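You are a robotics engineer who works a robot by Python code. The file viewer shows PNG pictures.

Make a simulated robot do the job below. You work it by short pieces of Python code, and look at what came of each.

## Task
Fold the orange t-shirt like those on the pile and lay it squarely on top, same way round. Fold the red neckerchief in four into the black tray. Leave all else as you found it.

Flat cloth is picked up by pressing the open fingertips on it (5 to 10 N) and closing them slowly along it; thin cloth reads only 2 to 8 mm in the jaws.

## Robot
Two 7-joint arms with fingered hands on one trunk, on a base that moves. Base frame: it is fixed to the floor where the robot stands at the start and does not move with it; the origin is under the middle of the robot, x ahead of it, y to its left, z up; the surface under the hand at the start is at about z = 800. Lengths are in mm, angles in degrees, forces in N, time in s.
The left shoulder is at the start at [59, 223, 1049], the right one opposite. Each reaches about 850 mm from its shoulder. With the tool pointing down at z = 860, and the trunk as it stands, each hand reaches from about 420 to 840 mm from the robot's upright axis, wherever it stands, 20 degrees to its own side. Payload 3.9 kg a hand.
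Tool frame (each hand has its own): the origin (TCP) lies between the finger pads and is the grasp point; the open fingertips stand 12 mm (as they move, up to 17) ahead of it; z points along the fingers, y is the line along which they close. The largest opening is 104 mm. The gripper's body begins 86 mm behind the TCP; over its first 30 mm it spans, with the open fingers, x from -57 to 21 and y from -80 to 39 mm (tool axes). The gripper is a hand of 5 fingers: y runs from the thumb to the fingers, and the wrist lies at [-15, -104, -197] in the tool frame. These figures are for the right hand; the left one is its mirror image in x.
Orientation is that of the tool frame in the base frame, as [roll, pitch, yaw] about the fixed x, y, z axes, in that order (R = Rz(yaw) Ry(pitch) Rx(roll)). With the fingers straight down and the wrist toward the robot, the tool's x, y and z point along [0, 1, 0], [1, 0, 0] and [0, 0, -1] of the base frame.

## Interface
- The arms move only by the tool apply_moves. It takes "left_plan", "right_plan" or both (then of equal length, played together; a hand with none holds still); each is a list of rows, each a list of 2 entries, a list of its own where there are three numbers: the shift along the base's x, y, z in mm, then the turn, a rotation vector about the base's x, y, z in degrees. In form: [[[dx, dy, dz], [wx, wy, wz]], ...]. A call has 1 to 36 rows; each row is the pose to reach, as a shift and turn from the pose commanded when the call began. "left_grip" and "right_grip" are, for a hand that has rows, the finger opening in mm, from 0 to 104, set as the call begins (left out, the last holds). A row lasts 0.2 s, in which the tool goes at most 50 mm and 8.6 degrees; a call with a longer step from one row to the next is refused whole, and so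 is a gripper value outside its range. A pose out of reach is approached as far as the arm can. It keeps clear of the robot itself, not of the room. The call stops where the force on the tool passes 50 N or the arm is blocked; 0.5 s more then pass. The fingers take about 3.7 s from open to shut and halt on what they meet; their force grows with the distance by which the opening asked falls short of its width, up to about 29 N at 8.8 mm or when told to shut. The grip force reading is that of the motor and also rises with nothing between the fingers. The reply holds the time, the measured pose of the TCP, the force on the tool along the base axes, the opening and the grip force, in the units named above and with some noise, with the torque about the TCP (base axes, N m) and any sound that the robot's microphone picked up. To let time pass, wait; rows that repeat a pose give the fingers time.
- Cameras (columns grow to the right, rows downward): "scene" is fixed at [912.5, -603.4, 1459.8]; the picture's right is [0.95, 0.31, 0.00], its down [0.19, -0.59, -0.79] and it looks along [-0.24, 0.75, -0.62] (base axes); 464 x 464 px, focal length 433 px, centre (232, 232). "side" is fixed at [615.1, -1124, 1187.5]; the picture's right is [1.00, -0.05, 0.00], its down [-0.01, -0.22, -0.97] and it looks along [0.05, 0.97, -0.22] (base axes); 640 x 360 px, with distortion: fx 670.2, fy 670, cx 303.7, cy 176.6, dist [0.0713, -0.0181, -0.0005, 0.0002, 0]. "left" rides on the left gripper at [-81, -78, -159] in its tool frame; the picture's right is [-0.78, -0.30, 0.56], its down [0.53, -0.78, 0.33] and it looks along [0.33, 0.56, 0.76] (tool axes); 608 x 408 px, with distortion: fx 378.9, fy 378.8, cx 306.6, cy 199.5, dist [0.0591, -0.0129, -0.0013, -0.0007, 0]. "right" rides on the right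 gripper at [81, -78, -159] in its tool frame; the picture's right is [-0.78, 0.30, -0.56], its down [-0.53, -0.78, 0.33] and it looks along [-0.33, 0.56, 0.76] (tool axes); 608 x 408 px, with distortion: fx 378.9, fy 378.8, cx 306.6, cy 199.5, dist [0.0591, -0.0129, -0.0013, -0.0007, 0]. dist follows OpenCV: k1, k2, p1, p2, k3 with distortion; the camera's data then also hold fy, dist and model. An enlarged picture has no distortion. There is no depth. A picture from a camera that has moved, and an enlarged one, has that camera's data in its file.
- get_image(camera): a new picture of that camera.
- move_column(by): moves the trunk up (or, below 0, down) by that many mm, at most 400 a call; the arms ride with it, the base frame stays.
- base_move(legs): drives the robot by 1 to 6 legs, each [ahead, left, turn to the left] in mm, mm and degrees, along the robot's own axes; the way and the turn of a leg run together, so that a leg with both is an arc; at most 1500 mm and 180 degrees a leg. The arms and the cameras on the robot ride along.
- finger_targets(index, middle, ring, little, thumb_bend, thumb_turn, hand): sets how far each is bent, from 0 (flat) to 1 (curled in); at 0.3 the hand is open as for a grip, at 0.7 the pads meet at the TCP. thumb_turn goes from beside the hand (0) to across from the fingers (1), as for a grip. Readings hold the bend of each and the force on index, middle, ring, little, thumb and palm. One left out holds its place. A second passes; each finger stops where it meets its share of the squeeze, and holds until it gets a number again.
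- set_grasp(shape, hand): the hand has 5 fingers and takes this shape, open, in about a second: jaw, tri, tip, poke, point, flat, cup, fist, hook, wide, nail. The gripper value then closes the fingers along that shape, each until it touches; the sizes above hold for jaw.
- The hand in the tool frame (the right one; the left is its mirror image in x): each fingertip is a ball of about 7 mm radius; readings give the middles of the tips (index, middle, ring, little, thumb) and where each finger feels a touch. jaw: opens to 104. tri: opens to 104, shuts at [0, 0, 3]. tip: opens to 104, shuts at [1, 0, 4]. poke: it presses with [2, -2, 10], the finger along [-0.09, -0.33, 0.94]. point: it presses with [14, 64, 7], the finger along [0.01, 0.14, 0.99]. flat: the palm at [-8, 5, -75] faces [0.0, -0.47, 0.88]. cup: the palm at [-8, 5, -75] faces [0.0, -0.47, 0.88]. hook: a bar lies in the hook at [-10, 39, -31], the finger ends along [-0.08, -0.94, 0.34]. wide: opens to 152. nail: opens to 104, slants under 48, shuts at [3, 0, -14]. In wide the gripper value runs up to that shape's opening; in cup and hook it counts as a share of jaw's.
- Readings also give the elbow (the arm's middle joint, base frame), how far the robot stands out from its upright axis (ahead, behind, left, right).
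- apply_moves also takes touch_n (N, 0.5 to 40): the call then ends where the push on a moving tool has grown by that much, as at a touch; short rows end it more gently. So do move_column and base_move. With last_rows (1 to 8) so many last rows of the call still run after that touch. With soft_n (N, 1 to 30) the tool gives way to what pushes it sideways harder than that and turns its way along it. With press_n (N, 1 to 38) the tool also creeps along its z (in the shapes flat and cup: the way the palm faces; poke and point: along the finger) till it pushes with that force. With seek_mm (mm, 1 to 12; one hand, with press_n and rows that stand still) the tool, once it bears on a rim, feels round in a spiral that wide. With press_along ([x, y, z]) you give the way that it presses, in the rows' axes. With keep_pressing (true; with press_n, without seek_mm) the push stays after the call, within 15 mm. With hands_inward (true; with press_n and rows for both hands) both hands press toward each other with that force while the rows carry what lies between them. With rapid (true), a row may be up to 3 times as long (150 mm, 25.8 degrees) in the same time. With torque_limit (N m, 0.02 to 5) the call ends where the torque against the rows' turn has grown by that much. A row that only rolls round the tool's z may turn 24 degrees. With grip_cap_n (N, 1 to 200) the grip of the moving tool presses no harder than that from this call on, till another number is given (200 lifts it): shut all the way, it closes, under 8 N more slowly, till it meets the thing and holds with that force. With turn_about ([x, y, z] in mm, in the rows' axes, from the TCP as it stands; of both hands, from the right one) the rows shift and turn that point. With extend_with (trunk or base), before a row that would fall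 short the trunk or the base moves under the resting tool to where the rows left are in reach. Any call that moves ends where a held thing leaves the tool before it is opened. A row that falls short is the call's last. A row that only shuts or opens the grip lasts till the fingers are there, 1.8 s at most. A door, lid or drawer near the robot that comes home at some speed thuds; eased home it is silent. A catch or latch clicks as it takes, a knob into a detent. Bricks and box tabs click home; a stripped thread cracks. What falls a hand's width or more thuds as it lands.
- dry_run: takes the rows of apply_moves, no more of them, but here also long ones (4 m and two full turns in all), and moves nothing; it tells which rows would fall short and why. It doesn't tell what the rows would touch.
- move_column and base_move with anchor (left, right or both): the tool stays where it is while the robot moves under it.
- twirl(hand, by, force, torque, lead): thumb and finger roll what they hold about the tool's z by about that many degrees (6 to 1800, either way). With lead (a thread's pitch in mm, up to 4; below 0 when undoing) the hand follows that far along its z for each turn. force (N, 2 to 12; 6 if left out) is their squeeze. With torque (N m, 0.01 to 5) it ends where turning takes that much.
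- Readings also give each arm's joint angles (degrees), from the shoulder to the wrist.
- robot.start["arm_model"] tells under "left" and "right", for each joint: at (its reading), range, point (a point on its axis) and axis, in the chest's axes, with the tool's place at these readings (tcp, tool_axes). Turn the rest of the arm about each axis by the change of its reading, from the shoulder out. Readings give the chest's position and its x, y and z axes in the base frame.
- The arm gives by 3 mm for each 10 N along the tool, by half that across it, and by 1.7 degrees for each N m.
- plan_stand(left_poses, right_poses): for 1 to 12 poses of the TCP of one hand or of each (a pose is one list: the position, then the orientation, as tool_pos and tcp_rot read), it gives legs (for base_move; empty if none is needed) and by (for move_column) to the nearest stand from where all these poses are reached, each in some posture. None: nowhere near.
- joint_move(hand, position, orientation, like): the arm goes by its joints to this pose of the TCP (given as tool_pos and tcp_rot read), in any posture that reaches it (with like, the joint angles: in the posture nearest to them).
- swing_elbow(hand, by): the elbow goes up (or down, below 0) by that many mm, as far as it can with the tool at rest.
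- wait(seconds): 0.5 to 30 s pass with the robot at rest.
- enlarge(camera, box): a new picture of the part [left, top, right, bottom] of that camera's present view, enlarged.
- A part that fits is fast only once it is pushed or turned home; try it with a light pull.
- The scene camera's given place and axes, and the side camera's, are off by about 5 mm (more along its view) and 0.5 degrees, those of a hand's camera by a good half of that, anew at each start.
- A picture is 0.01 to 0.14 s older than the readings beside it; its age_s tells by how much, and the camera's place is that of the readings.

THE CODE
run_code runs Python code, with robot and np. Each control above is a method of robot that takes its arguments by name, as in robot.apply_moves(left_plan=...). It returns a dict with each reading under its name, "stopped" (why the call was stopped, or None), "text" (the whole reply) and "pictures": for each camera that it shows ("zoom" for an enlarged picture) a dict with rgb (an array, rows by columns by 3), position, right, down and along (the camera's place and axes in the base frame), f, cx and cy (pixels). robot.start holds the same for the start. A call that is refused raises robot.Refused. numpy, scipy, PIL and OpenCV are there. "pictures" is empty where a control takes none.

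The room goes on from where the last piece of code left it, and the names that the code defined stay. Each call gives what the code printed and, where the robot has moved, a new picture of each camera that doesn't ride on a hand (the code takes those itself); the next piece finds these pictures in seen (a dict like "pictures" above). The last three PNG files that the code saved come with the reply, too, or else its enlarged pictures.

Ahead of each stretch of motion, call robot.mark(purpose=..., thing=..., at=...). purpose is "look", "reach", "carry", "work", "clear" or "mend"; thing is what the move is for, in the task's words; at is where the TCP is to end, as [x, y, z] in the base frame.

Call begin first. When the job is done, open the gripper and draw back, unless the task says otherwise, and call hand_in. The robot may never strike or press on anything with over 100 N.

Request:
begin()

```text
The code runs in /workdir/runs/start0.
clock: 0.0
left_tool_pos: [574.2, 217.7, 1035.6]
left_tcp_rot: [-179.8, 0.1, 90.1]
left_wrist_force: [0.0, 0.0, 0.0]
left_wrist_torque: [0.0, 0.0, 0.0]
left_gripper_width: 103.7
left_grip_force: 0.1
left_shape: jaw
left_bend: [0.3, 0.3, 0.3, 0.3, 0.3, 0.97]
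left_finger forces: [0.1, 0.1, 0.1, 0.0, 0.1, 0.0]
left_fingertips: [[-6.1, 58.3, 2.6], [10.7, 59.1, 4.0], [28.4, 60.2, -0.6], [42.6, 56.8, -18.5], [0.8, -59.1, 1.3]]
left_joint angles: [104.5, 43.7, -62.0, 96.6, 67.9, -96.6, 46.1]
left_elbow: [306.0, 437.0, 1079.0]
right_tool_pos: [535.8, -232.5, 932.4]
right_tcp_rot: [-179.9, 0.0, 90.0]
right_wrist_force: [0.0, 0.0, 0.0]
right_wrist_torque: [0.0, 0.0, 0.0]
right_gripper_width: 103.7
right_grip_force: 0.0
right_shape: jaw
right_bend: [0.3, 0.3, 0.3, 0.3, 0.3, 0.97]
right_finger forces: [0.1, 0.0, 0.1, 0.1, 0.0, 0.0]
right_fingertips: [[5.7, 58.0, 3.6], [-11.7, 58.5, 3.9], [-27.8, 59.1, 0.0], [-42.4, 57.0, -19.3], [0.8, -59.3, 1.8]]
right_joint angles: [78.4, 48.6, -46.2, 113.3, -124.1, 97.6, -132.2]
right_elbow: [275.0, -459.0, 979.0]
trunk travel left (down, up): [-173.0, 218.0]
robot x, y, heading: [-0.9, 1.7, -0.1]
stands out: [650.0, 420.0, 520.0, 540.0]
chest position: [21.5, -0.1, 1054.8]
chest axes: [[0.9852, 0.0, -0.1716], [0.0, 1.0, 0.0001], [0.1716, -0.0001, 0.9852]]
at 0 s; pictures: scene, side
```

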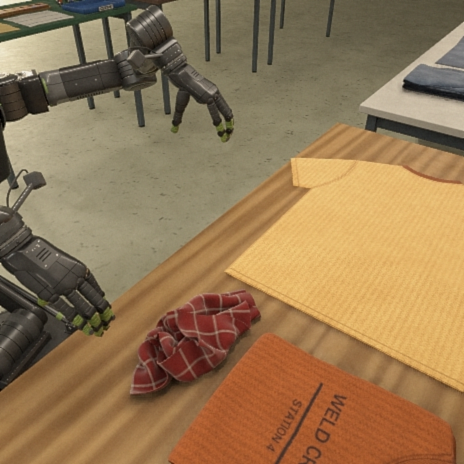

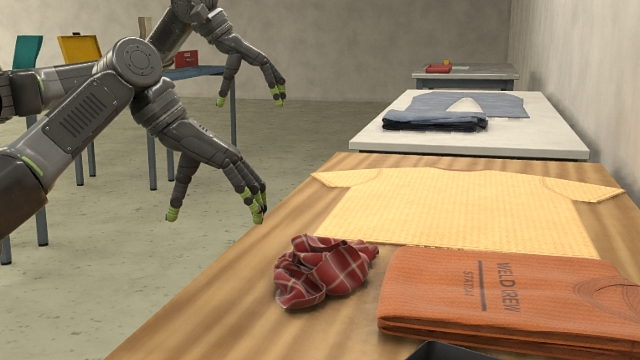

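```python
from PIL import Image
import numpy as np, cv2
def save(p,name,scale=1):
    im=Image.fromarray(np.asarray(p['rgb']).astype(np.uint8))
    if scale!=1: im=im.resize((int(im.width*scale),int(im.height*scale)),Image.LANCZOS)
    im.save(name)
P={}
for c in ['left','right','scene','side']:
    r=robot.get_image(camera=c)
    P[c]=r['pictures'][c]
    print(c,{k:v for k,v in P[c].items() if k!='rgb'})
save(P['left'],'l.png',2);save(P['right'],'r.png',2);save(P['scene'],'s.png',2)
print(robot.start.keys())
print(robot.start['arm_model'])
```

```text
left {'position': array([ 496.8,  136.7, 1195.4]), 'right': array([-0.2969, -0.777 , -0.555 ]), 'down': array([-0.7795,  0.533 , -0.3291]), 'along': array([ 0.5515,  0.3349, -0.7639]), 'f': 378.9, 'cx': 306.6, 'cy': 199.5, 'fy': 378.8, 'dist': array([ 0.0591, -0.0129, -0.0013, -0.0007,  0.    ]), 'model': 'radial', 'age_s': 0.027}
right {'position': array([ 457.9, -151.4, 1091.3]), 'right': array([ 0.2972, -0.7767,  0.5553]), 'down': array([-0.778 , -0.5342, -0.3308]), 'along': array([ 0.5536, -0.3337, -0.7631]), 'f': 378.9, 'cx': 306.6, 'cy': 199.5, 'fy': 378.8, 'dist': array([ 0.0591, -0.0129, -0.0013, -0.0007,  0.    ]), 'model': 'radial', 'age_s': 0.041}
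scene {'position': array([ 912.5, -603.4, 1459.8]), 'right': array([0.9513, 0.3082, 0.    ]), 'down': array([ 0.1898, -0.586 , -0.7878]), 'along': array([-0.2428,  0.7494, -0.616 ]), 'f': 433.0, 'cx': 232.0, 'cy': 232.0, 'age_s': 0.075}
side {'position': array([  615.1, -1124. ,  1187.5]), 'right': array([ 0.9986, -0.0531,  0.    ]), 'down': array([-0.0118, -0.222 , -0.975 ]), 'along': array([ 0.0517,  0.9736, -0.2224]), 'f': 670.2, 'cx': 303.7, 'cy': 176.6, 'fy': 670.0, 'dist': array([ 0.0713, -0.0181, -0.0005,  0.0002,  0.    ]), 'model': 'radial', 'age_s': 0.089}
dict_keys(['stopped', 'text', 'clock', 'left_tool_pos', 'left_tcp_rot', 'left_wrist_force', 'left_wrist_torque', 'left_gripper_width', 'left_grip_force', 'left_shape', 'left_bend', 'left_finger forces', 'left_fingertips', 'left_joint angles', 'left_elbow', 'right_tool_pos', 'right_tcp_rot', 'right_wrist_force', 'right_wrist_torque', 'right_gripper_width', 'right_grip_force', 'right_shape', 'right_bend', 'right_finger forces', 'right_fingertips', 'right_joint angles', 'right_elbow', 'trunk travel left (down, up)', 'robot x, y, heading', 'stands out', 'chest position', 'chest axes', 'pictures', 'arm_model'])
{'left': {'at': [104.54, 43.68, -62.04, 96.59, 67.88, -96.64, 46.08], 'range': [[-66.0, 170.0], [-23.0, 147.0], [-147.0, 147.0], [2.0, 144.0], [-164.0, 164.0], [-115.0, 115.0], [-172.0, 172.0]], 'point': [[37.5, 153.6, 0.3], [37.5, 223.2, 0.3], [106.3, 291.0, 18.3], [276.1, 436.6, 72.5], [328.6, 379.8, 133.9], [408.4, 233.1, 253.9], [448.5, 233.0, 216.3]], 'axis': [[0.0, -1.0, 0.0001], [-0.2533, 0.0001, 0.9674], [-0.6996, -0.6906, -0.1832], [0.537, -0.3392, -0.7723], [-0.3879, 0.7137, -0.5832], [-0.4916, -0.6955, -0.524], [-0.7295, 0.0004, 0.6839]], 'slides': [False, False, False, False, False, False, False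], 'tcp': [545.1, 217.9, 77.4], 'tool_axes': [[-0.0015, 1.0, -0.0021], [0.9853, 0.0018, 0.171], [0.171, -0.0018, -0.9853]]}, 'right': {'at': [78.43, 48.64, -46.15, 113.3, -124.11, 97.65, -132.15], 'range': [[-66.0, 170.0], [-23.0, 147.0], [-147.0, 147.0], [2.0, 144.0], [-164.0, 164.0], [-115.0, 115.0], [-172.0, 172.0]], 'point': [[37.5, -153.4, 0.3], [37.5, -222.9, 0.3], [101.1, -296.7, -12.5], [263.0, -459.3, -31.1], [314.8, -398.2, 26.8], [388.3, -247.2, 145.4], [428.4, -247.2, 107.9]], 'axis': [[0.0, -1.0, 0.0001], [-0.1982, -0.0001, -0.9802], [0.6477, -0.7506, -0.1309], [-0.3666, -0.4577, 0.81], [0.3573, 0.7346, 0.5768], [-0.5056, 0.6713, -0.5419], [0.7308, -0.0006, -0.6826]], 'slides': [False, False, False, False, False, False, False], 'tcp': [525.2, -232.3, -30.8], 'tool_axes': [[0.0007, 1.0, -0.0002], [0.985, -0.0006, 0.1728], [0.1728, -0.0003, -0.985]]}}
at 0 s; pictures: l.png, r.png, s.png
```

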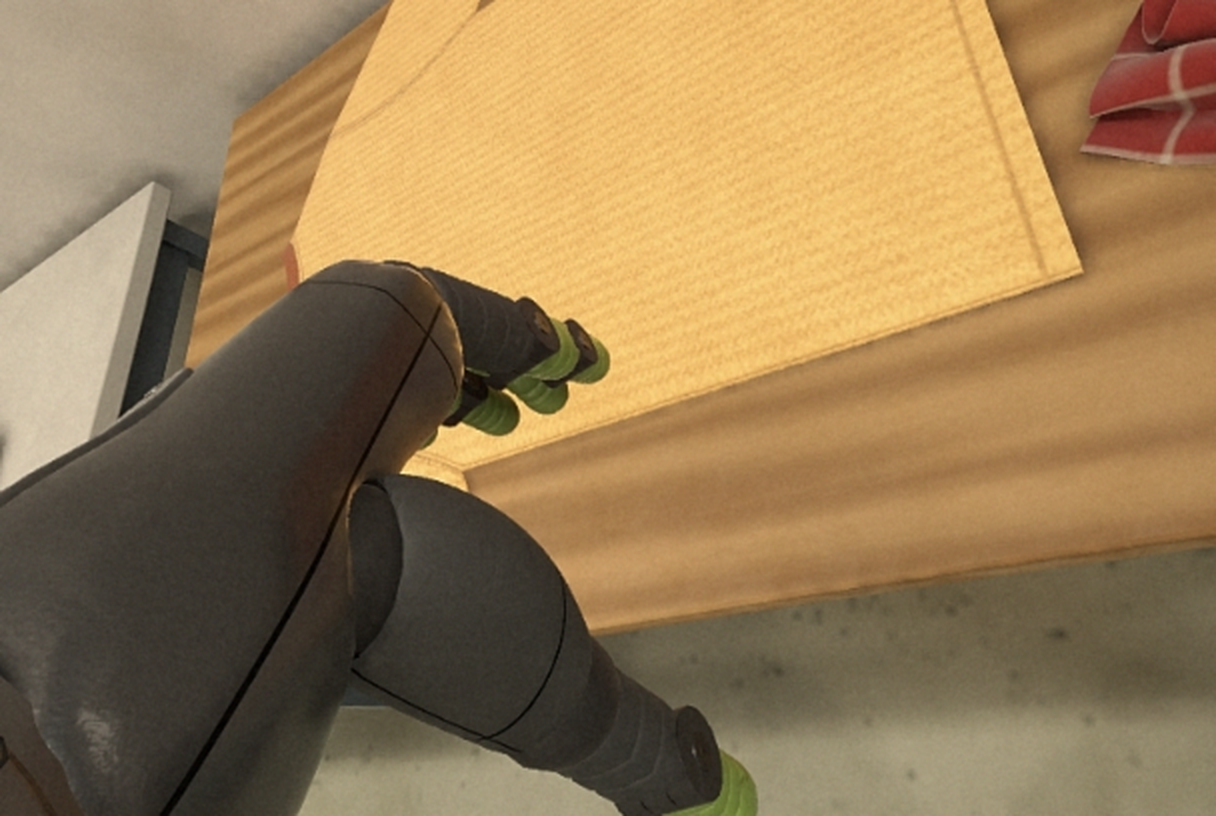

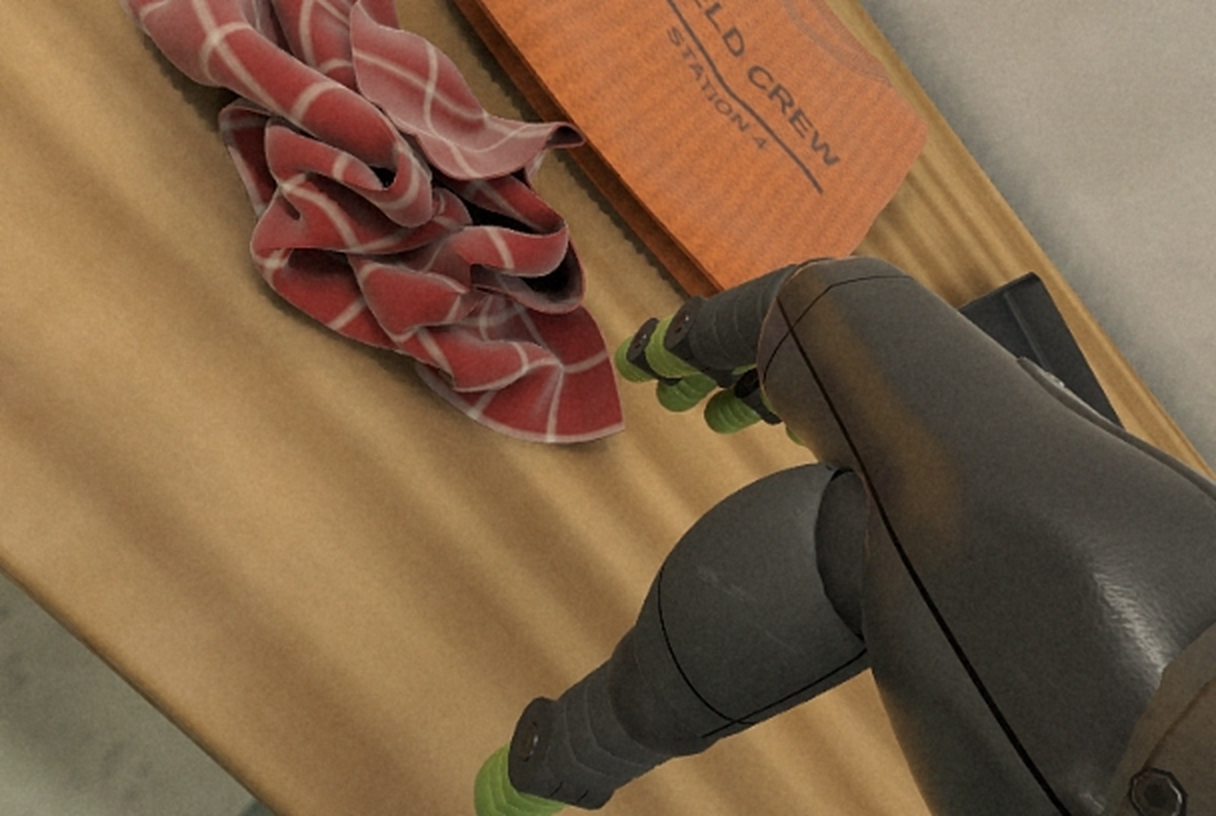

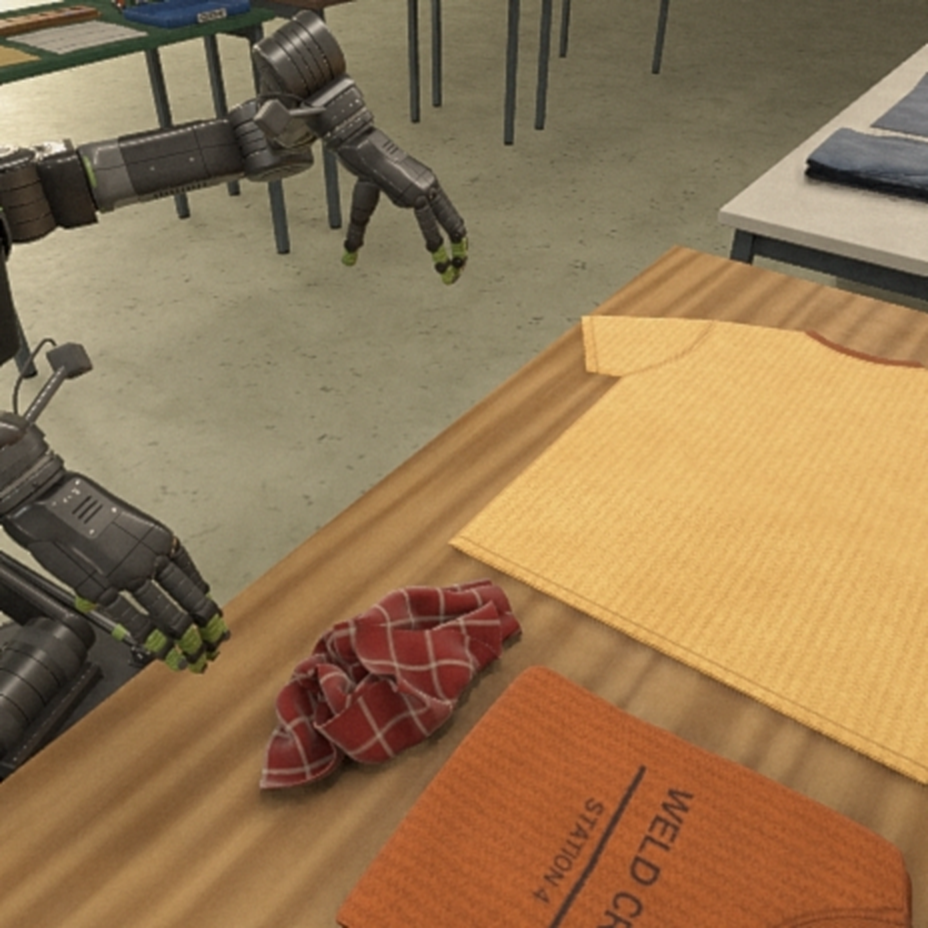

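```python
def zoom(cam,box,name=None):
    r=robot.enlarge(camera=cam,box=list(box))
    p=r['pictures']['zoom']
    if name: save(p,name)
    return p
Z1=zoom('side',[360,220,640,360],'z1.png')
print({k:v for k,v in Z1.items() if k!='rgb'},Z1['rgb'].shape)
Z2=zoom('scene',[160,300,464,464],'z2.png')
Z3=zoom('side',[290,130,640,280],'z3.png')
print(Z2['rgb'].shape,Z3['rgb'].shape)
```

```text
{'position': array([  615.1, -1124. ,  1187.5]), 'right': array([ 0.9986, -0.0531,  0.    ]), 'down': array([-0.0118, -0.222 , -0.975 ]), 'along': array([ 0.0517,  0.9736, -0.2224]), 'f': 1560.8, 'cx': -130.4, 'cy': -76.7, 'age_s': 0.089} (358, 640, 3)
(464, 464, 3) (358, 640, 3)
at 0 s; pictures: z1.png, z2.png, z3.png
```

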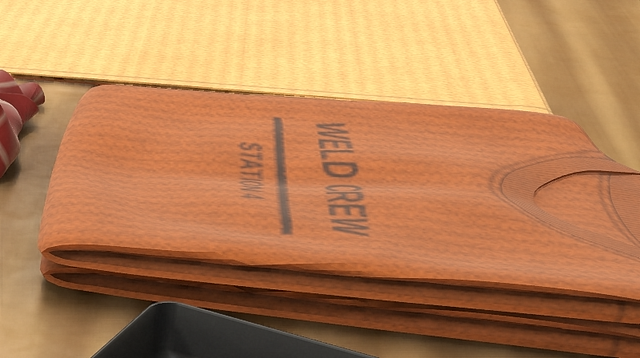

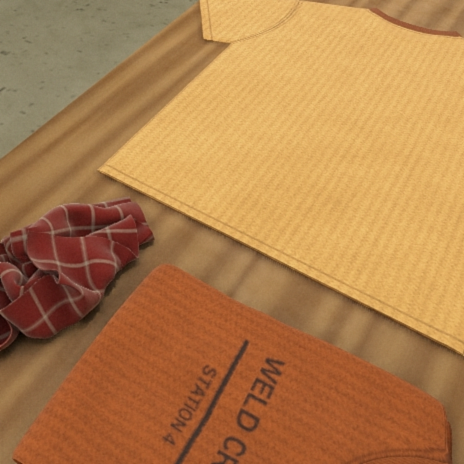

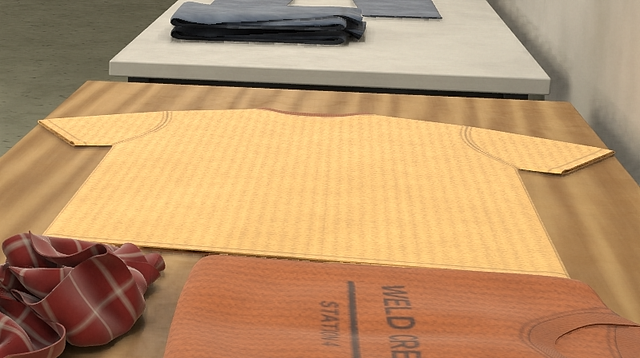

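```python
def proj(p,X):
    X=np.asarray(X,float); d=X-np.asarray(p['position'])
    x=d@np.asarray(p['right']);y=d@np.asarray(p['down']);z=d@np.asarray(p['along'])
    zz=np.where(z>1e-3,z,np.nan)
    a=x/zz;b=y/zz
    if 'dist' in p and p['dist'] is not None:
        k1,k2,p1,p2,k3=p['dist'];r2=a*a+b*b
        r2=np.where(r2<2.0,r2,np.nan)
        g=1+k1*r2+k2*r2*r2+k3*r2**3
        a,b=a*g+2*p1*a*b+p2*(r2+2*a*a),b*g+p1*(r2+2*b*b)+2*p2*a*b
    return np.stack([p['cx']+p['f']*a,p['cy']+p.get('fy',p['f'])*b],-1)
def ray(p,u,v):
    a=(u-p['cx'])/p['f'];b=(v-p['cy'])/p.get('fy',p['f'])
    if 'dist' in p and p['dist'] is not None:
        q=cv2.undistortPoints(np.array([[[a,b]]],float),np.eye(3),np.asarray(p['dist'],float))[0,0];a,b=q
    d=a*np.asarray(p['right'])+b*np.asarray(p['down'])+np.asarray(p['along'])
    return np.asarray(p['position'],float),d/np.linalg.norm(d)
def onz(p,u,v,z=800):
    o,d=ray(p,u,v);return o+d*(z-o[2])/d[2]
def tri(*obs):
    A=np.zeros((3,3));b=np.zeros(3);R=[]
    for p,u,v in obs:
        o,d=ray(p,u,v);M=np.eye(3)-np.outer(d,d);A+=M;b+=M@o;R.append((o,M))
    X=np.linalg.solve(A,b)
    return X.round(1),[round(float(np.linalg.norm(M@(X-o))),1) for o,M in R]
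def ortho(p,xr,yr,z=800,s=1.0,grid=50,name=None):
    # picture: up = +x, left = +y
    xs=np.arange(xr[1],xr[0],-1/s);ys=np.arange(yr[1],yr[0],-1/s)
    X,Y=np.meshgrid(xs,ys,indexing='ij')
    uv=proj(p,np.stack([X,Y,np.full_like(X,z)],-1))
    uv=np.nan_to_num(uv,nan=-10).astype(np.float32)
    im=cv2.remap(np.asarray(p['rgb']).astype(np.uint8),uv[...,0],uv[...,1],cv2.INTER_CUBIC)
    im=np.ascontiguousarray(im)
    if grid:
        ov=im.copy()
        for x in range(int(np.ceil(xr[0]/grid)*grid),int(xr[1])+1,grid):
            r=int(round((xr[1]-x)*s));cv2.line(ov,(0,r),(im.shape[1],r),(0,255,255),1)
        for y in range(int(np.ceil(yr[0]/grid)*grid),int(yr[1])+1,grid):
            c=int(round((yr[1]-y)*s));cv2.line(ov,(c,0),(c,im.shape[0]),(0,255,255),1)
        im=cv2.addWeighted(ov,0.3,im,0.7,0)
        for x in range(int(np.ceil(xr[0]/grid)*grid),int(xr[1])+1,grid):
            r=int(round((xr[1]-x)*s));cv2.putText(im,str(x),(2,r-2),0,0.4,(255,255,255),1)
        for y in range(int(np.ceil(yr[0]/grid)*grid),int(yr[1])+1,grid):
            c=int(round((yr[1]-y)*s));cv2.putText(im,str(y),(c+2,12),0,0.4,(255,255,255),1)
    if name: Image.fromarray(im).save(name)
    return im
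ortho(P['scene'],(350,1300),(-750,700),800,0.8,name='o1.png')
ortho(P['side'],(350,1300),(-750,700),800,0.8,name='o2.png')
a=ortho(P['left'],(350,1300),(-750,700),800,0.8)
b=ortho(P['right'],(350,1300),(-750,700),800,0.8)
m=a.copy(); c=int(700*0.8)+30
m[:,c:]=b[:,c:]
Image.fromarray(m).save('o3.png')
```

```text
at 0 s; pictures: o1.png, o2.png, o3.png
```

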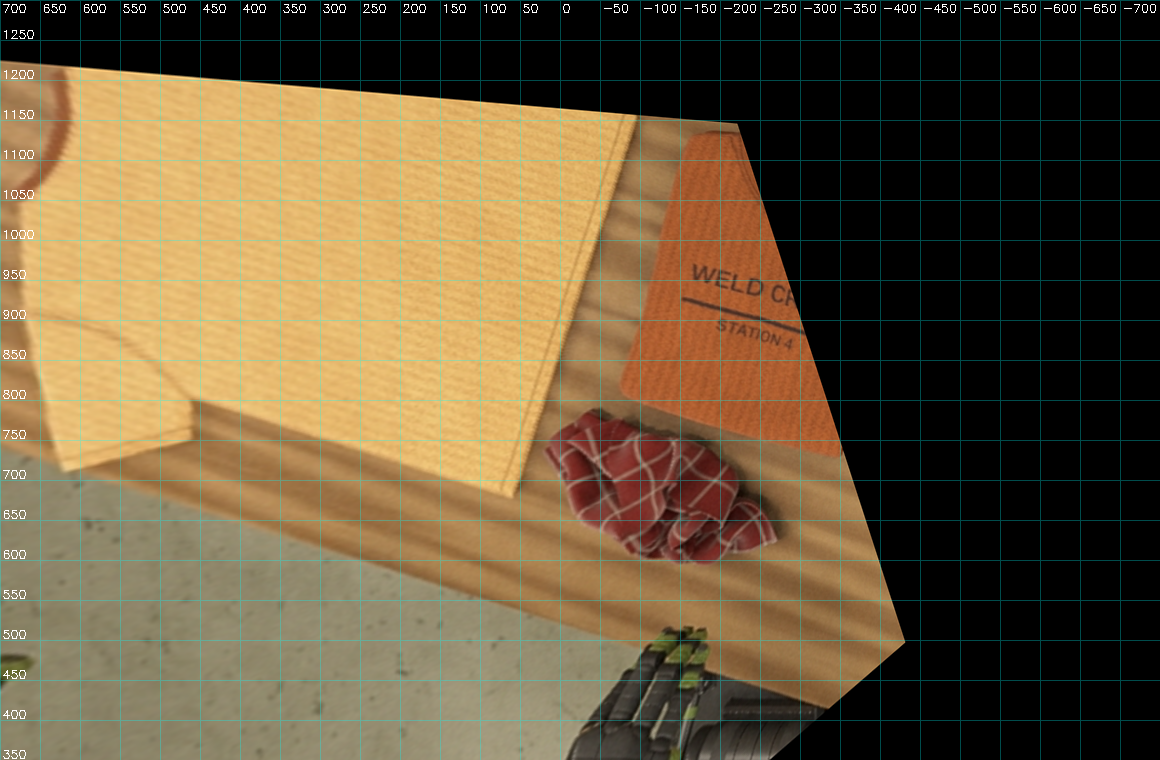

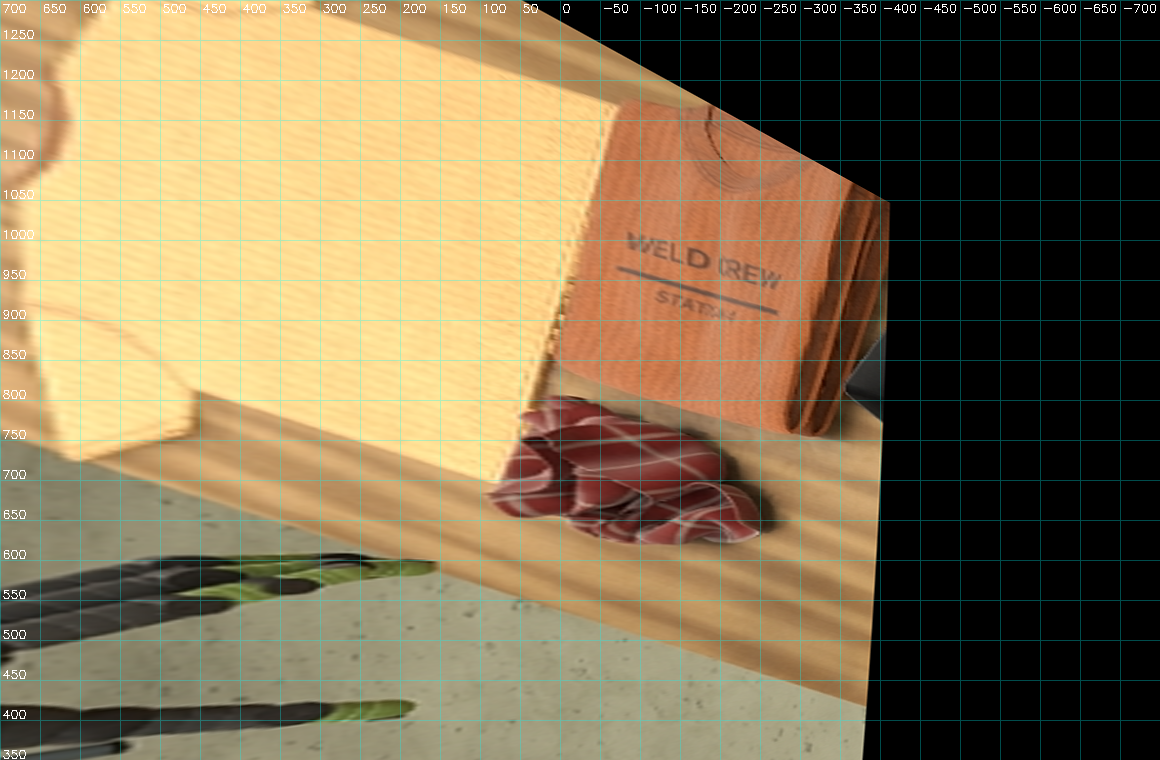

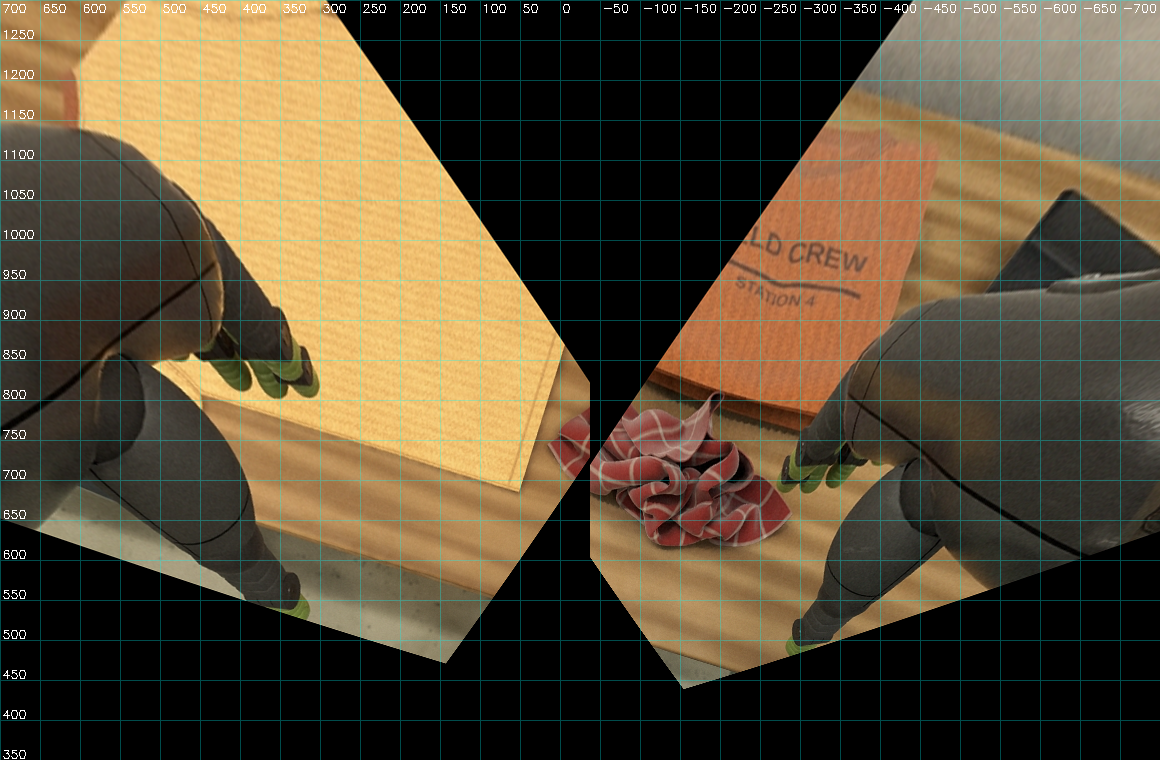

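```python
Z4=zoom('side',[370,290,480,352],'z1.png')
Z5=zoom('side',[530,270,640,360],'z2.png')
Z6=zoom('right',[220,0,480,170],'z3.png')
```

```text
at 0 s; pictures: z1.png, z2.png, z3.png
```

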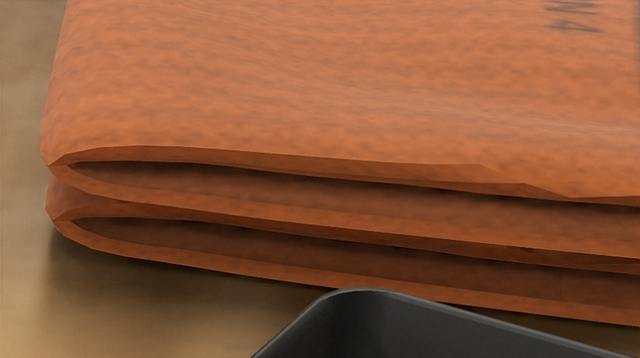

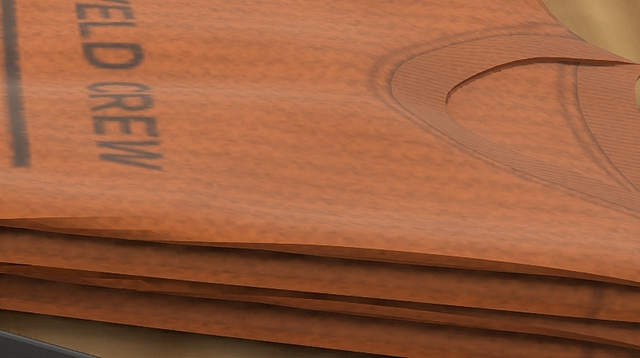

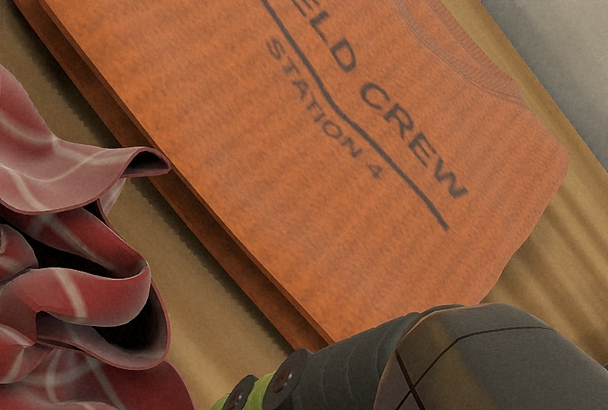

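```python
ZA=zoom('scene',[215,110,375,290],'z1.png')
ZB=zoom('side',[295,145,445,245],'z2.png')
ZC=zoom('side',[500,145,640,275],'z3.png')
for z in (ZA,ZB,ZC): print(z['rgb'].shape)
```

```text
(464, 464, 3)
(358, 640, 3)
(358, 640, 3)
at 0 s; pictures: z1.png, z2.png, z3.png
```

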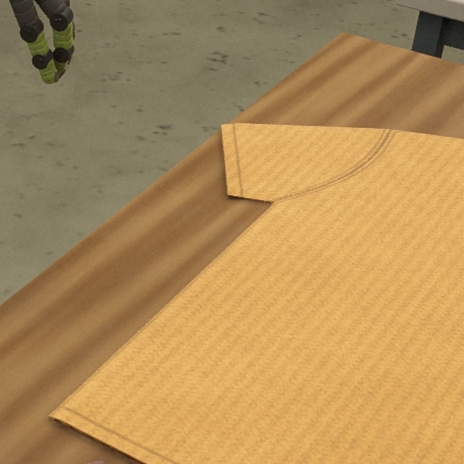

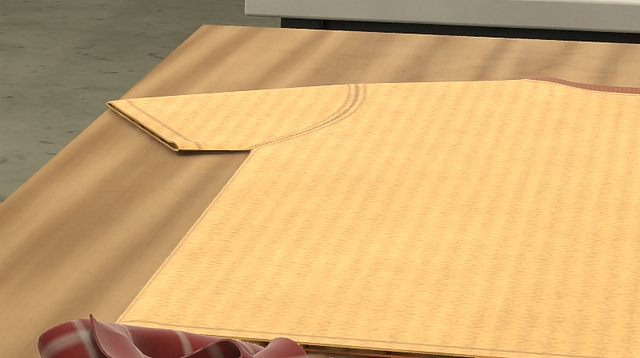

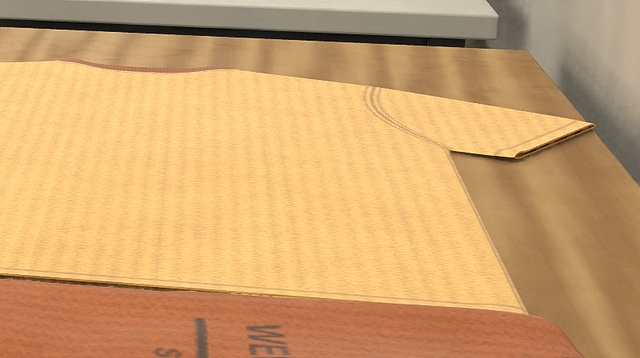

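```python
print('hem near', tri((ZA,49,416),(ZB,116,322),(P['left'],1083/2,272/2)), tri((ZA,49,416),(P['left'],1083/2,272/2)))
print('armpit', tri((ZA,274,202),(ZB,252,149),(P['left'],465/2,471/2)), tri((ZA,274,202),(P['left'],465/2,471/2)))
print('sleeve tip', tri((ZA,221,124),(ZB,106,102)))
print('sleeve low', tri((ZA,228,195),(ZB,179,150)))
print('table corner', tri((ZA,343,33),(ZB,203,25)))
print('kerch corner', tri((P['scene'],261/2,788/2),(P['right'],623/2,430/2)))
print('line right end', tri((Z1,286,234),(Z6,447,229)))
print('line left end', tri((Z1,278,118),(Z2,247,341)))
for z in (800,805):
    print(z)
    for n,p,u,v in [('hemN',ZA,49,416),('hemN',ZB,116,322),('hemN',P['left'],541.5,136),('armN',ZA,274,202),('armN',ZB,252,149),('armN',P['left'],232.5,235.5),('tipN',ZA,221,124),('tipN',ZB,106,102),('lowN',ZA,228,195),('lowN',ZB,179,150),('armF',ZC,449,150),('lowF',ZC,517,156),('tipF',ZC,595,124),('hemF',ZC,527,313),('colN',ZC,58,60),('colF',ZC,236,69),('shF',ZC,373,86),('shN',ZB,358,84),('tabFL',ZC,527,51),('tabFL',P['left'],117,61),('tabNL',ZB,203,25),('tabNL',ZA,343,33)]:
        print(n,onz(p,u,v,z).round())
```

```text
hem near (array([686.4,  52.1, 807.3]), [4.5, 8.3, 4.4]) (array([681.7,  53.1, 806.3]), [0.4, 0.4])
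armpit (array([808. , 447.2, 803. ]), [4.8, 5.1, 4.4]) (array([804.4, 445.4, 805.4]), [3.5, 3.5])
sleeve tip (array([719.2, 601.6, 805. ]), [5.6, 5.6])
sleeve low (array([759.3, 444.7, 805.6]), [4.7, 4.7])
table corner (array([825.3, 930.8, 798.6]), [4.7, 4.7])
kerch corner (array([ 638.6, -280.9,  823.4]), [3.2, 3.2])
line right end (array([ 880.4, -350.8,  833.2]), [2.8, 2.8])
line left end (array([ 928.5, -181.4,  840.2]), [1.6, 1.6])
800
hemN [679.  59. 800.]
hemN [696.  79. 800.]
hemN [685.  52. 800.]
armN [805. 460. 800.]
armN [814. 457. 800.]
armN [805. 446. 800.]
tipN [712. 618. 800.]
tipN [724. 609. 800.]
lowN [754. 459. 800.]
lowN [764. 457. 800.]
armF [1291.  310.  800.]
lowF [1338.  288.  800.]
tipF [1455.  389.  800.]
hemF [1168.  -74.  800.]
colN [1055.  675.  800.]
colF [1219.  624.  800.]
shF [1323.  543.  800.]
shN [921. 662. 800.]
tabFL [1544.  693.  800.]
tabFL [1527.  691.  800.]
tabNL [827. 909. 800.]
tabNL [821. 935. 800.]
805
hemN [681.  54. 805.]
hemN [695.  64. 805.]
hemN [683.  53. 805.]
armN [805. 452. 805.]
armN [812. 436. 805.]
armN [801. 442. 805.]
tipN [714. 609. 805.]
tipN [723. 586. 805.]
lowN [755. 451. 805.]
lowN [762. 436. 805.]
armF [1283.  291.  805.]
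lowF [1328.  270.  805.]
tipF [1444.  369.  805.]
hemF [1161.  -88.  805.]
colN [1049.  652.  805.]
colF [1211.  601.  805.]
shF [1314.  522.  805.]
shN [917. 639. 805.]
tabFL [1532.  670.  805.]
tabFL [1514.  684.  805.]
tabNL [824. 883. 805.]
tabNL [822. 923. 805.]
at 0 s; pictures: none, as the robot has not moved
```

```python
from scipy.spatial.transform import Rotation as Rot
TH=np.radians(-17.0)
RT=np.array([[np.cos(TH),-np.sin(TH),0],[np.sin(TH),np.cos(TH),0],[0,0,1]])
def T2B(p): return RT@np.asarray(p,float)
def B2T(p): return RT.T@np.asarray(p,float)
def pose(u,v,z,yaw=0,tilt=0):
    R=Rot.from_euler('z',-17+yaw,degrees=True)*Rot.from_euler('y',-tilt,degrees=True)*Rot.from_euler('xyz',[180,0,90],degrees=True)
    return [float(a) for a in list(T2B([u,v,z]))+list(R.as_euler('xyz',degrees=True))]
print(pose(1000,0,800))
for L,R_ in [([pose(1240,760,812)],[pose(1125,270,812)]),
             ([pose(1240,760,812),pose(812,760,815),pose(1026,760,1020)],[pose(1125,270,812),pose(927,270,815)]),
             ([pose(1180,760,812),pose(870,760,815)],[pose(1125,270,812),pose(927,270,815)]),
             ([pose(540,760,812),pose(950,760,815)],[pose(650,270,812),pose(840,270,815)])]:
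    try:
        r=robot.plan_stand(left_poses=L,right_poses=R_)
        print(r['text'])
    except robot.Refused as e: print('ref',e)
zoom('scene',[0,200,200,420],'z1.png')
save(P['side'],'z2.png',2)
```

```text
[956.3047559630354, -292.37170472273675, 800.0, 180.0, 0.0, 72.99999999999999]
legs: [[675.0, 375.0, 0.0], [0.0, 0.0, -30.0]]
by: 200.0
legs: [[675.0, 375.0, 0.0], [0.0, 0.0, -30.0]]
by: 200.0
legs: [[675.0, 300.0, 0.0], [0.0, 0.0, -15.0]]
by: 200.0
legs: [[375.0, 150.0, 0.0], [0.0, 0.0, -30.0]]
by: -100.0
at 0 s; pictures: scene, side, z1.png, z2.png
```

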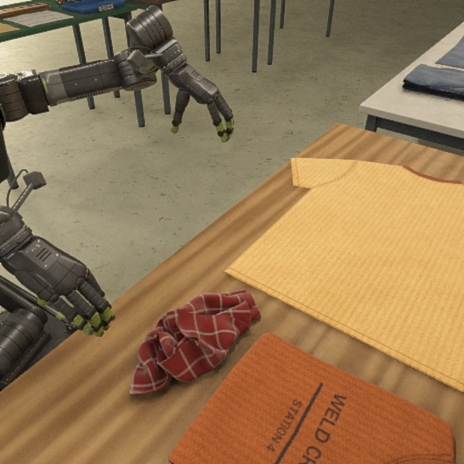

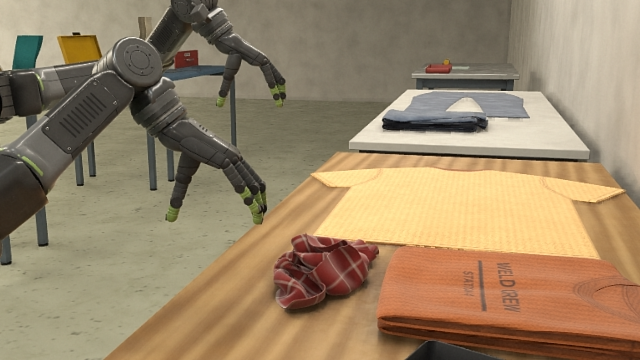

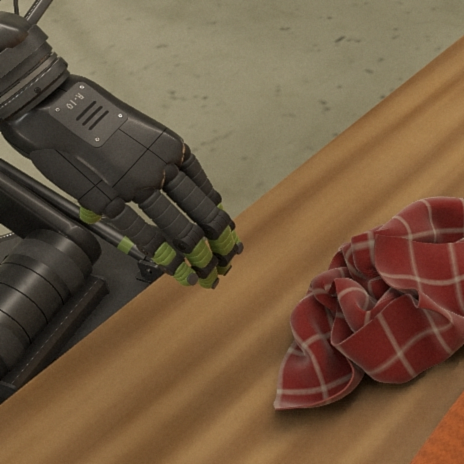

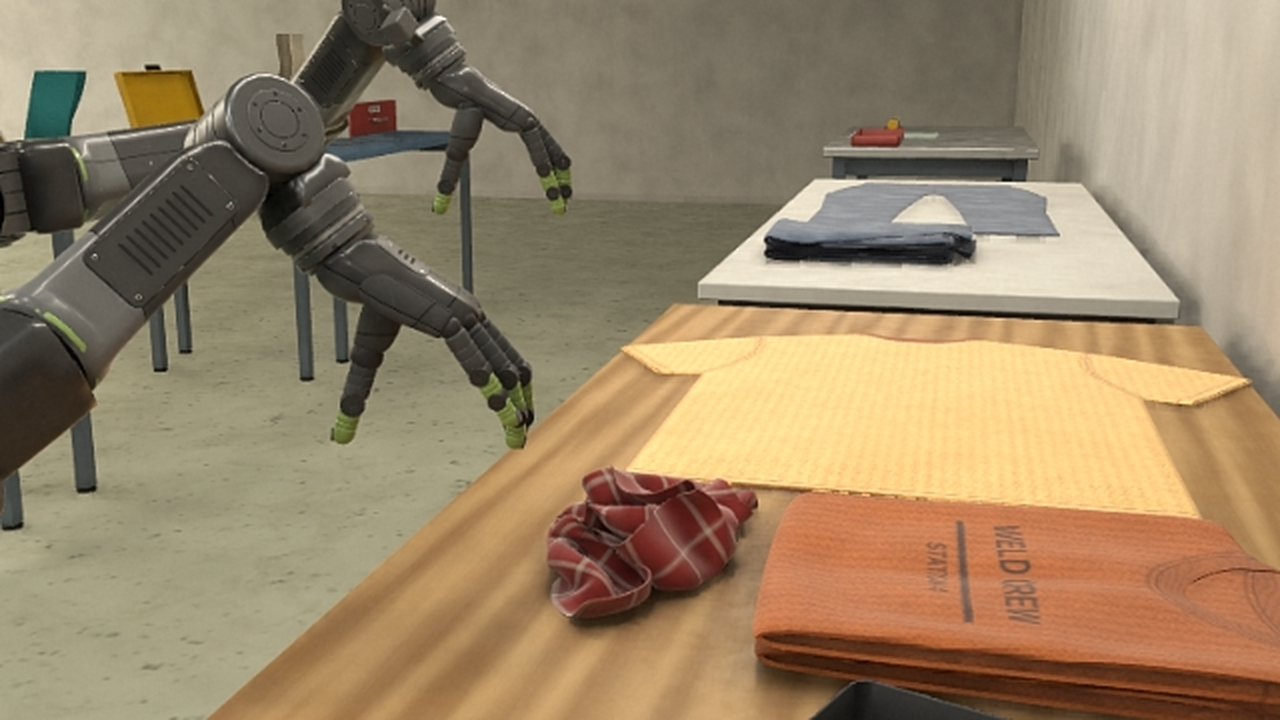

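```python
S=robot.start
cur={h:np.array(S[h+'_tool_pos']) for h in ('left','right')}
for x in (760,800,840,880,920,980,1040):
    d=np.array([x,223,812])-cur['left']
    r=robot.dry_run(left_plan=[[list(map(float,d)),[0,0,0]]])
    print(x,r['text'])
print(r.keys())
```

```text
760 every row is in reach
left fingertips at the last pose, as now bent (base frame): [[817.0, 217.0, 810.0], [818.0, 234.0, 809.0], [819.0, 251.0, 813.0], [816.0, 266.0, 832.0], [700.0, 223.0, 811.0]]
800 left hand would fall short: row 1 (row 1: the arm is stretched; short by 8.0 mm and 0.0 degrees; the last pose is in reach with the trunk moved by -150.0 mm; with extend_with the robot looks for a place from which the rows are in reach)
left fingertips at the last pose, as now bent (base frame): [[857.0, 217.0, 810.0], [858.0, 234.0, 809.0], [859.0, 251.0, 813.0], [856.0, 266.0, 832.0], [740.0, 223.0, 811.0]]
840 left hand would fall short: row 1 (row 1: the arm is stretched; short by 59.0 mm and 0.0 degrees; the last pose is in reach with the trunk moved by -100.0 mm; with extend_with the robot looks for a place from which the rows are in reach)
left fingertips at the last pose, as now bent (base frame): [[897.0, 217.0, 810.0], [898.0, 234.0, 809.0], [899.0, 251.0, 813.0], [896.0, 266.0, 832.0], [780.0, 223.0, 811.0]]
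880 left hand would fall short: row 1 (row 1: the arm is stretched; short by 106.0 mm and 0.0 degrees; no clear posture reaches the last pose from here; it does with the base 100.0 mm ahead and 0.0 to the left and the trunk moved by -150.0; with extend_with the robot looks for a place from which the rows are in reach)
left fingertips at the last pose, as now bent (base frame): [[937.0, 217.0, 810.0], [938.0, 234.0, 809.0], [939.0, 251.0, 813.0], [936.0, 266.0, 832.0], [820.0, 223.0, 811.0]]
920 left hand would fall short: row 1 (row 1: the arm is stretched; short by 150.0 mm and 0.0 degrees; no clear posture reaches the last pose from here; it does with the base 200.0 mm ahead and 0.0 to the left; with extend_with the robot looks for a place from which the rows are in reach)
left fingertips at the last pose, as now bent (base frame): [[977.0, 217.0, 810.0], [978.0, 234.0, 809.0], [979.0, 251.0, 813.0], [976.0, 266.0, 832.0], [860.0, 223.0, 811.0]]
980 left hand would fall short: row 1 (row 1: the arm is stretched; short by 215.0 mm and 0.0 degrees; no clear posture reaches the last pose from here; it does with the base 200.0 mm ahead and 0.0 to the left and the trunk moved by -150.0; with extend_with the robot looks for a place from which the rows are in reach)
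left fingertips at the last pose, as now bent (base frame): [[1037.0, 217.0, 810.0], [1038.0, 234.0, 809.0], [1039.0, 251.0, 813.0], [1036.0, 266.0, 832.0], [920.0, 223.0, 811.0]]
1040 left hand would fall short: row 1 (row 1: the arm is stretched; short by 278.0 mm and 0.0 degrees; no clear posture reaches the last pose from here; it does with the base 300.0 mm ahead and 0.0 to the left; with extend_with the robot looks for a place from which the rows are in reach)
left fingertips at the last pose, as now bent (base frame): [[1097.0, 217.0, 810.0], [1098.0, 234.0, 809.0], [1099.0, 251.0, 813.0], [1096.0, 266.0, 832.0], [980.0, 223.0, 811.0]]
dict_keys(['stopped', 'text', 'left hand would fall short', 'left fingertips at the last pose, as now bent (base frame)', 'pictures'])
at 0 s; pictures: scene, side
```

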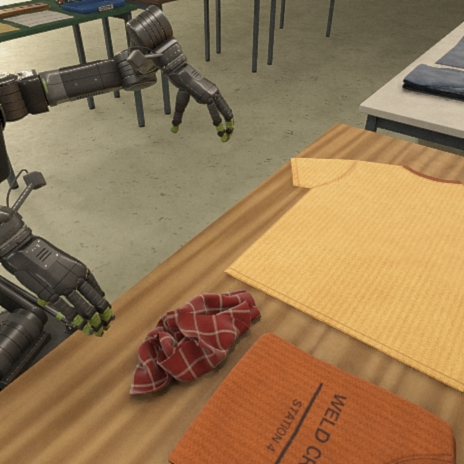

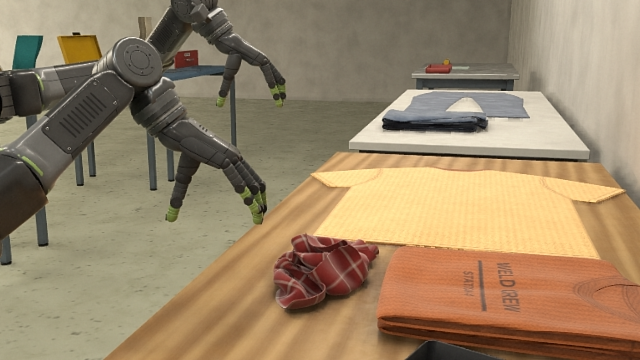

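```python
def stand(L=None,R_=None):
    kw={}
    if L: kw['left_poses']=L
    if R_: kw['right_poses']=R_
    try:
        r=robot.plan_stand(**kw)
    except robot.Refused as e:
        return 'ref '+str(e)
    lg=r.get('legs')
    if lg:
        p=B2T([lg[0][0],lg[0][1],0])
        return (p[:2].round(),sum(l[2] for l in lg)+17,r.get('by'))
    return r['text']
for u in (900,950,1000,1050,1100,1150,1200,1250,1300,1400,1500):
    print(u,stand([pose(u,723,812)],[pose(u,277,812)]))
```

```text
900 (array([408., 203.]), 17.0, 0.0)
950 (array([408., 203.]), 2.0, 0.0)
1000 (array([414., 440.]), 17.0, 0.0)
1050 (array([436., 369.]), 2.0, 0.0)
1100 (array([442., 606.]), 2.0, 0.0)
1150 (array([558., 484.]), 2.0, 200.0)
1200 (array([558., 484.]), 2.0, 200.0)
1250 legs: None
by: None
1300 legs: None
by: None
1400 legs: None
by: None
1500 legs: None
by: None
at 0 s; pictures: scene, side
```

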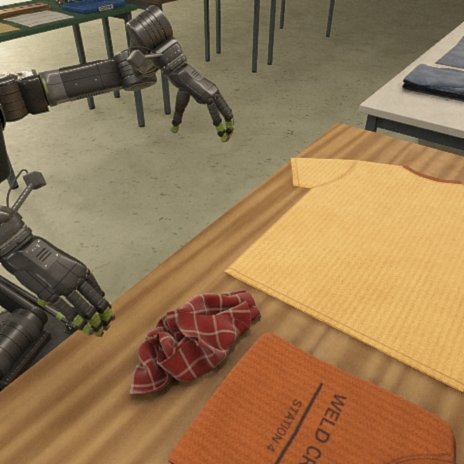

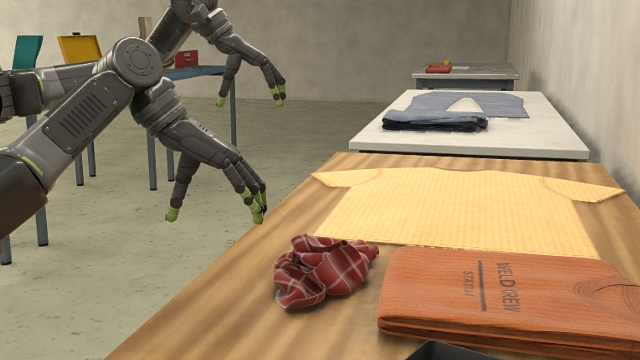

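```python
# same targets turned to open floor, to see whether the planner minds the table
def pose_b(x,y,z,yaw): return [x,y,z,180,0,90+yaw]
for d in (1000,1150,1250,1400):
    a=np.radians(75)
    c,s=np.cos(a),np.sin(a)
    L=[pose_b(d*c-223*s,d*s+223*c,812,75)];R_=[pose_b(d*c+223*s,d*s-223*c,812,75)]
    r=robot.plan_stand(left_poses=L,right_poses=R_);print(d,r['text'].replace('\n',' '))
for u in (1100,1130,1160,1190,1220,1250,1280,1310):
    print(u,stand([pose(u,760,812)],None), stand([pose(u,760,812)],[pose(1120,270,812)]))
```

```text
1000 legs: [[150.0, 600.0, 0.0]] by: 0.0
1150 legs: [[225.0, 750.0, 0.0]] by: 0.0
1250 legs: [[225.0, 825.0, 0.0]] by: 0.0
1400 legs: [[300.0, 975.0, 0.0]] by: 0.0
1100 (array([436., 369.]), -13.0, 0.0) (array([558., 484.]), 2.0, 200.0)
1130 (array([436., 369.]), -13.0, 0.0) (array([558., 484.]), 2.0, 200.0)
1160 (array([370., 584.]), -43.0, 0.0) (array([558., 484.]), 2.0, 200.0)
1190 (array([370., 584.]), -43.0, 0.0) (array([558., 484.]), 2.0, 200.0)
1220 (array([370., 584.]), -43.0, 0.0) (array([536., 556.]), -13.0, 200.0)
1250 (array([370., 584.]), -43.0, 0.0) legs: None
by: None
1280 legs: None
by: None legs: None
by: None
1310 legs: None
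by: None legs: None
by: None
at 0 s; pictures: scene, side
```

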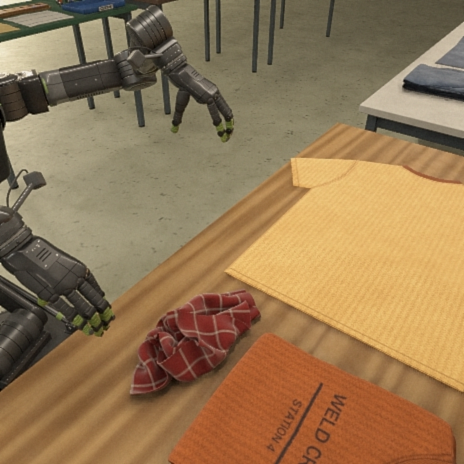

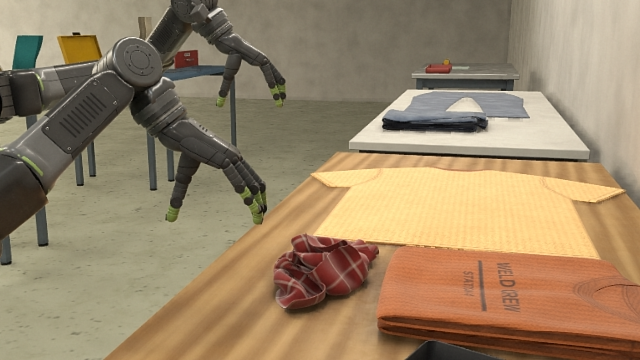

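```python
def orthoT(p,ur,vr,z=800,s=1.0,grid=50,name=None,marks=()):
    q=dict(p)
    for k in ('position','right','down','along'): q[k]=B2T(p[k])
    im=ortho(q,ur,vr,z,s,grid)
    for m in marks:
        cv2.drawMarker(im,(int(round((vr[1]-m[1])*s)),int(round((ur[1]-m[0])*s))),(0,0,255),cv2.MARKER_CROSS,12,1)
    if name: Image.fromarray(im).save(name)
    return im
Zs=zoom('scene',[150,150,464,464]); Zr=zoom('right',[200,0,608,270]); Zd=zoom('side',[360,200,640,360])
a=orthoT(Zs,(780,1260),(-200,260),838,1.3)
b=orthoT(Zr,(780,1260),(-200,260),838,1.3)
c=orthoT(Zd,(780,1260),(-200,260),838,1.3)
Image.fromarray(np.hstack([a,b,c])).save('o1.png')
orthoT(P['scene'],(450,1300),(-100,1100),804,1.0,name='o2.png')
orthoT(P['side'],(450,1300),(-100,1100),804,1.0,name='o3.png')
```

```text
at 0 s; pictures: o1.png, o2.png, o3.png
```

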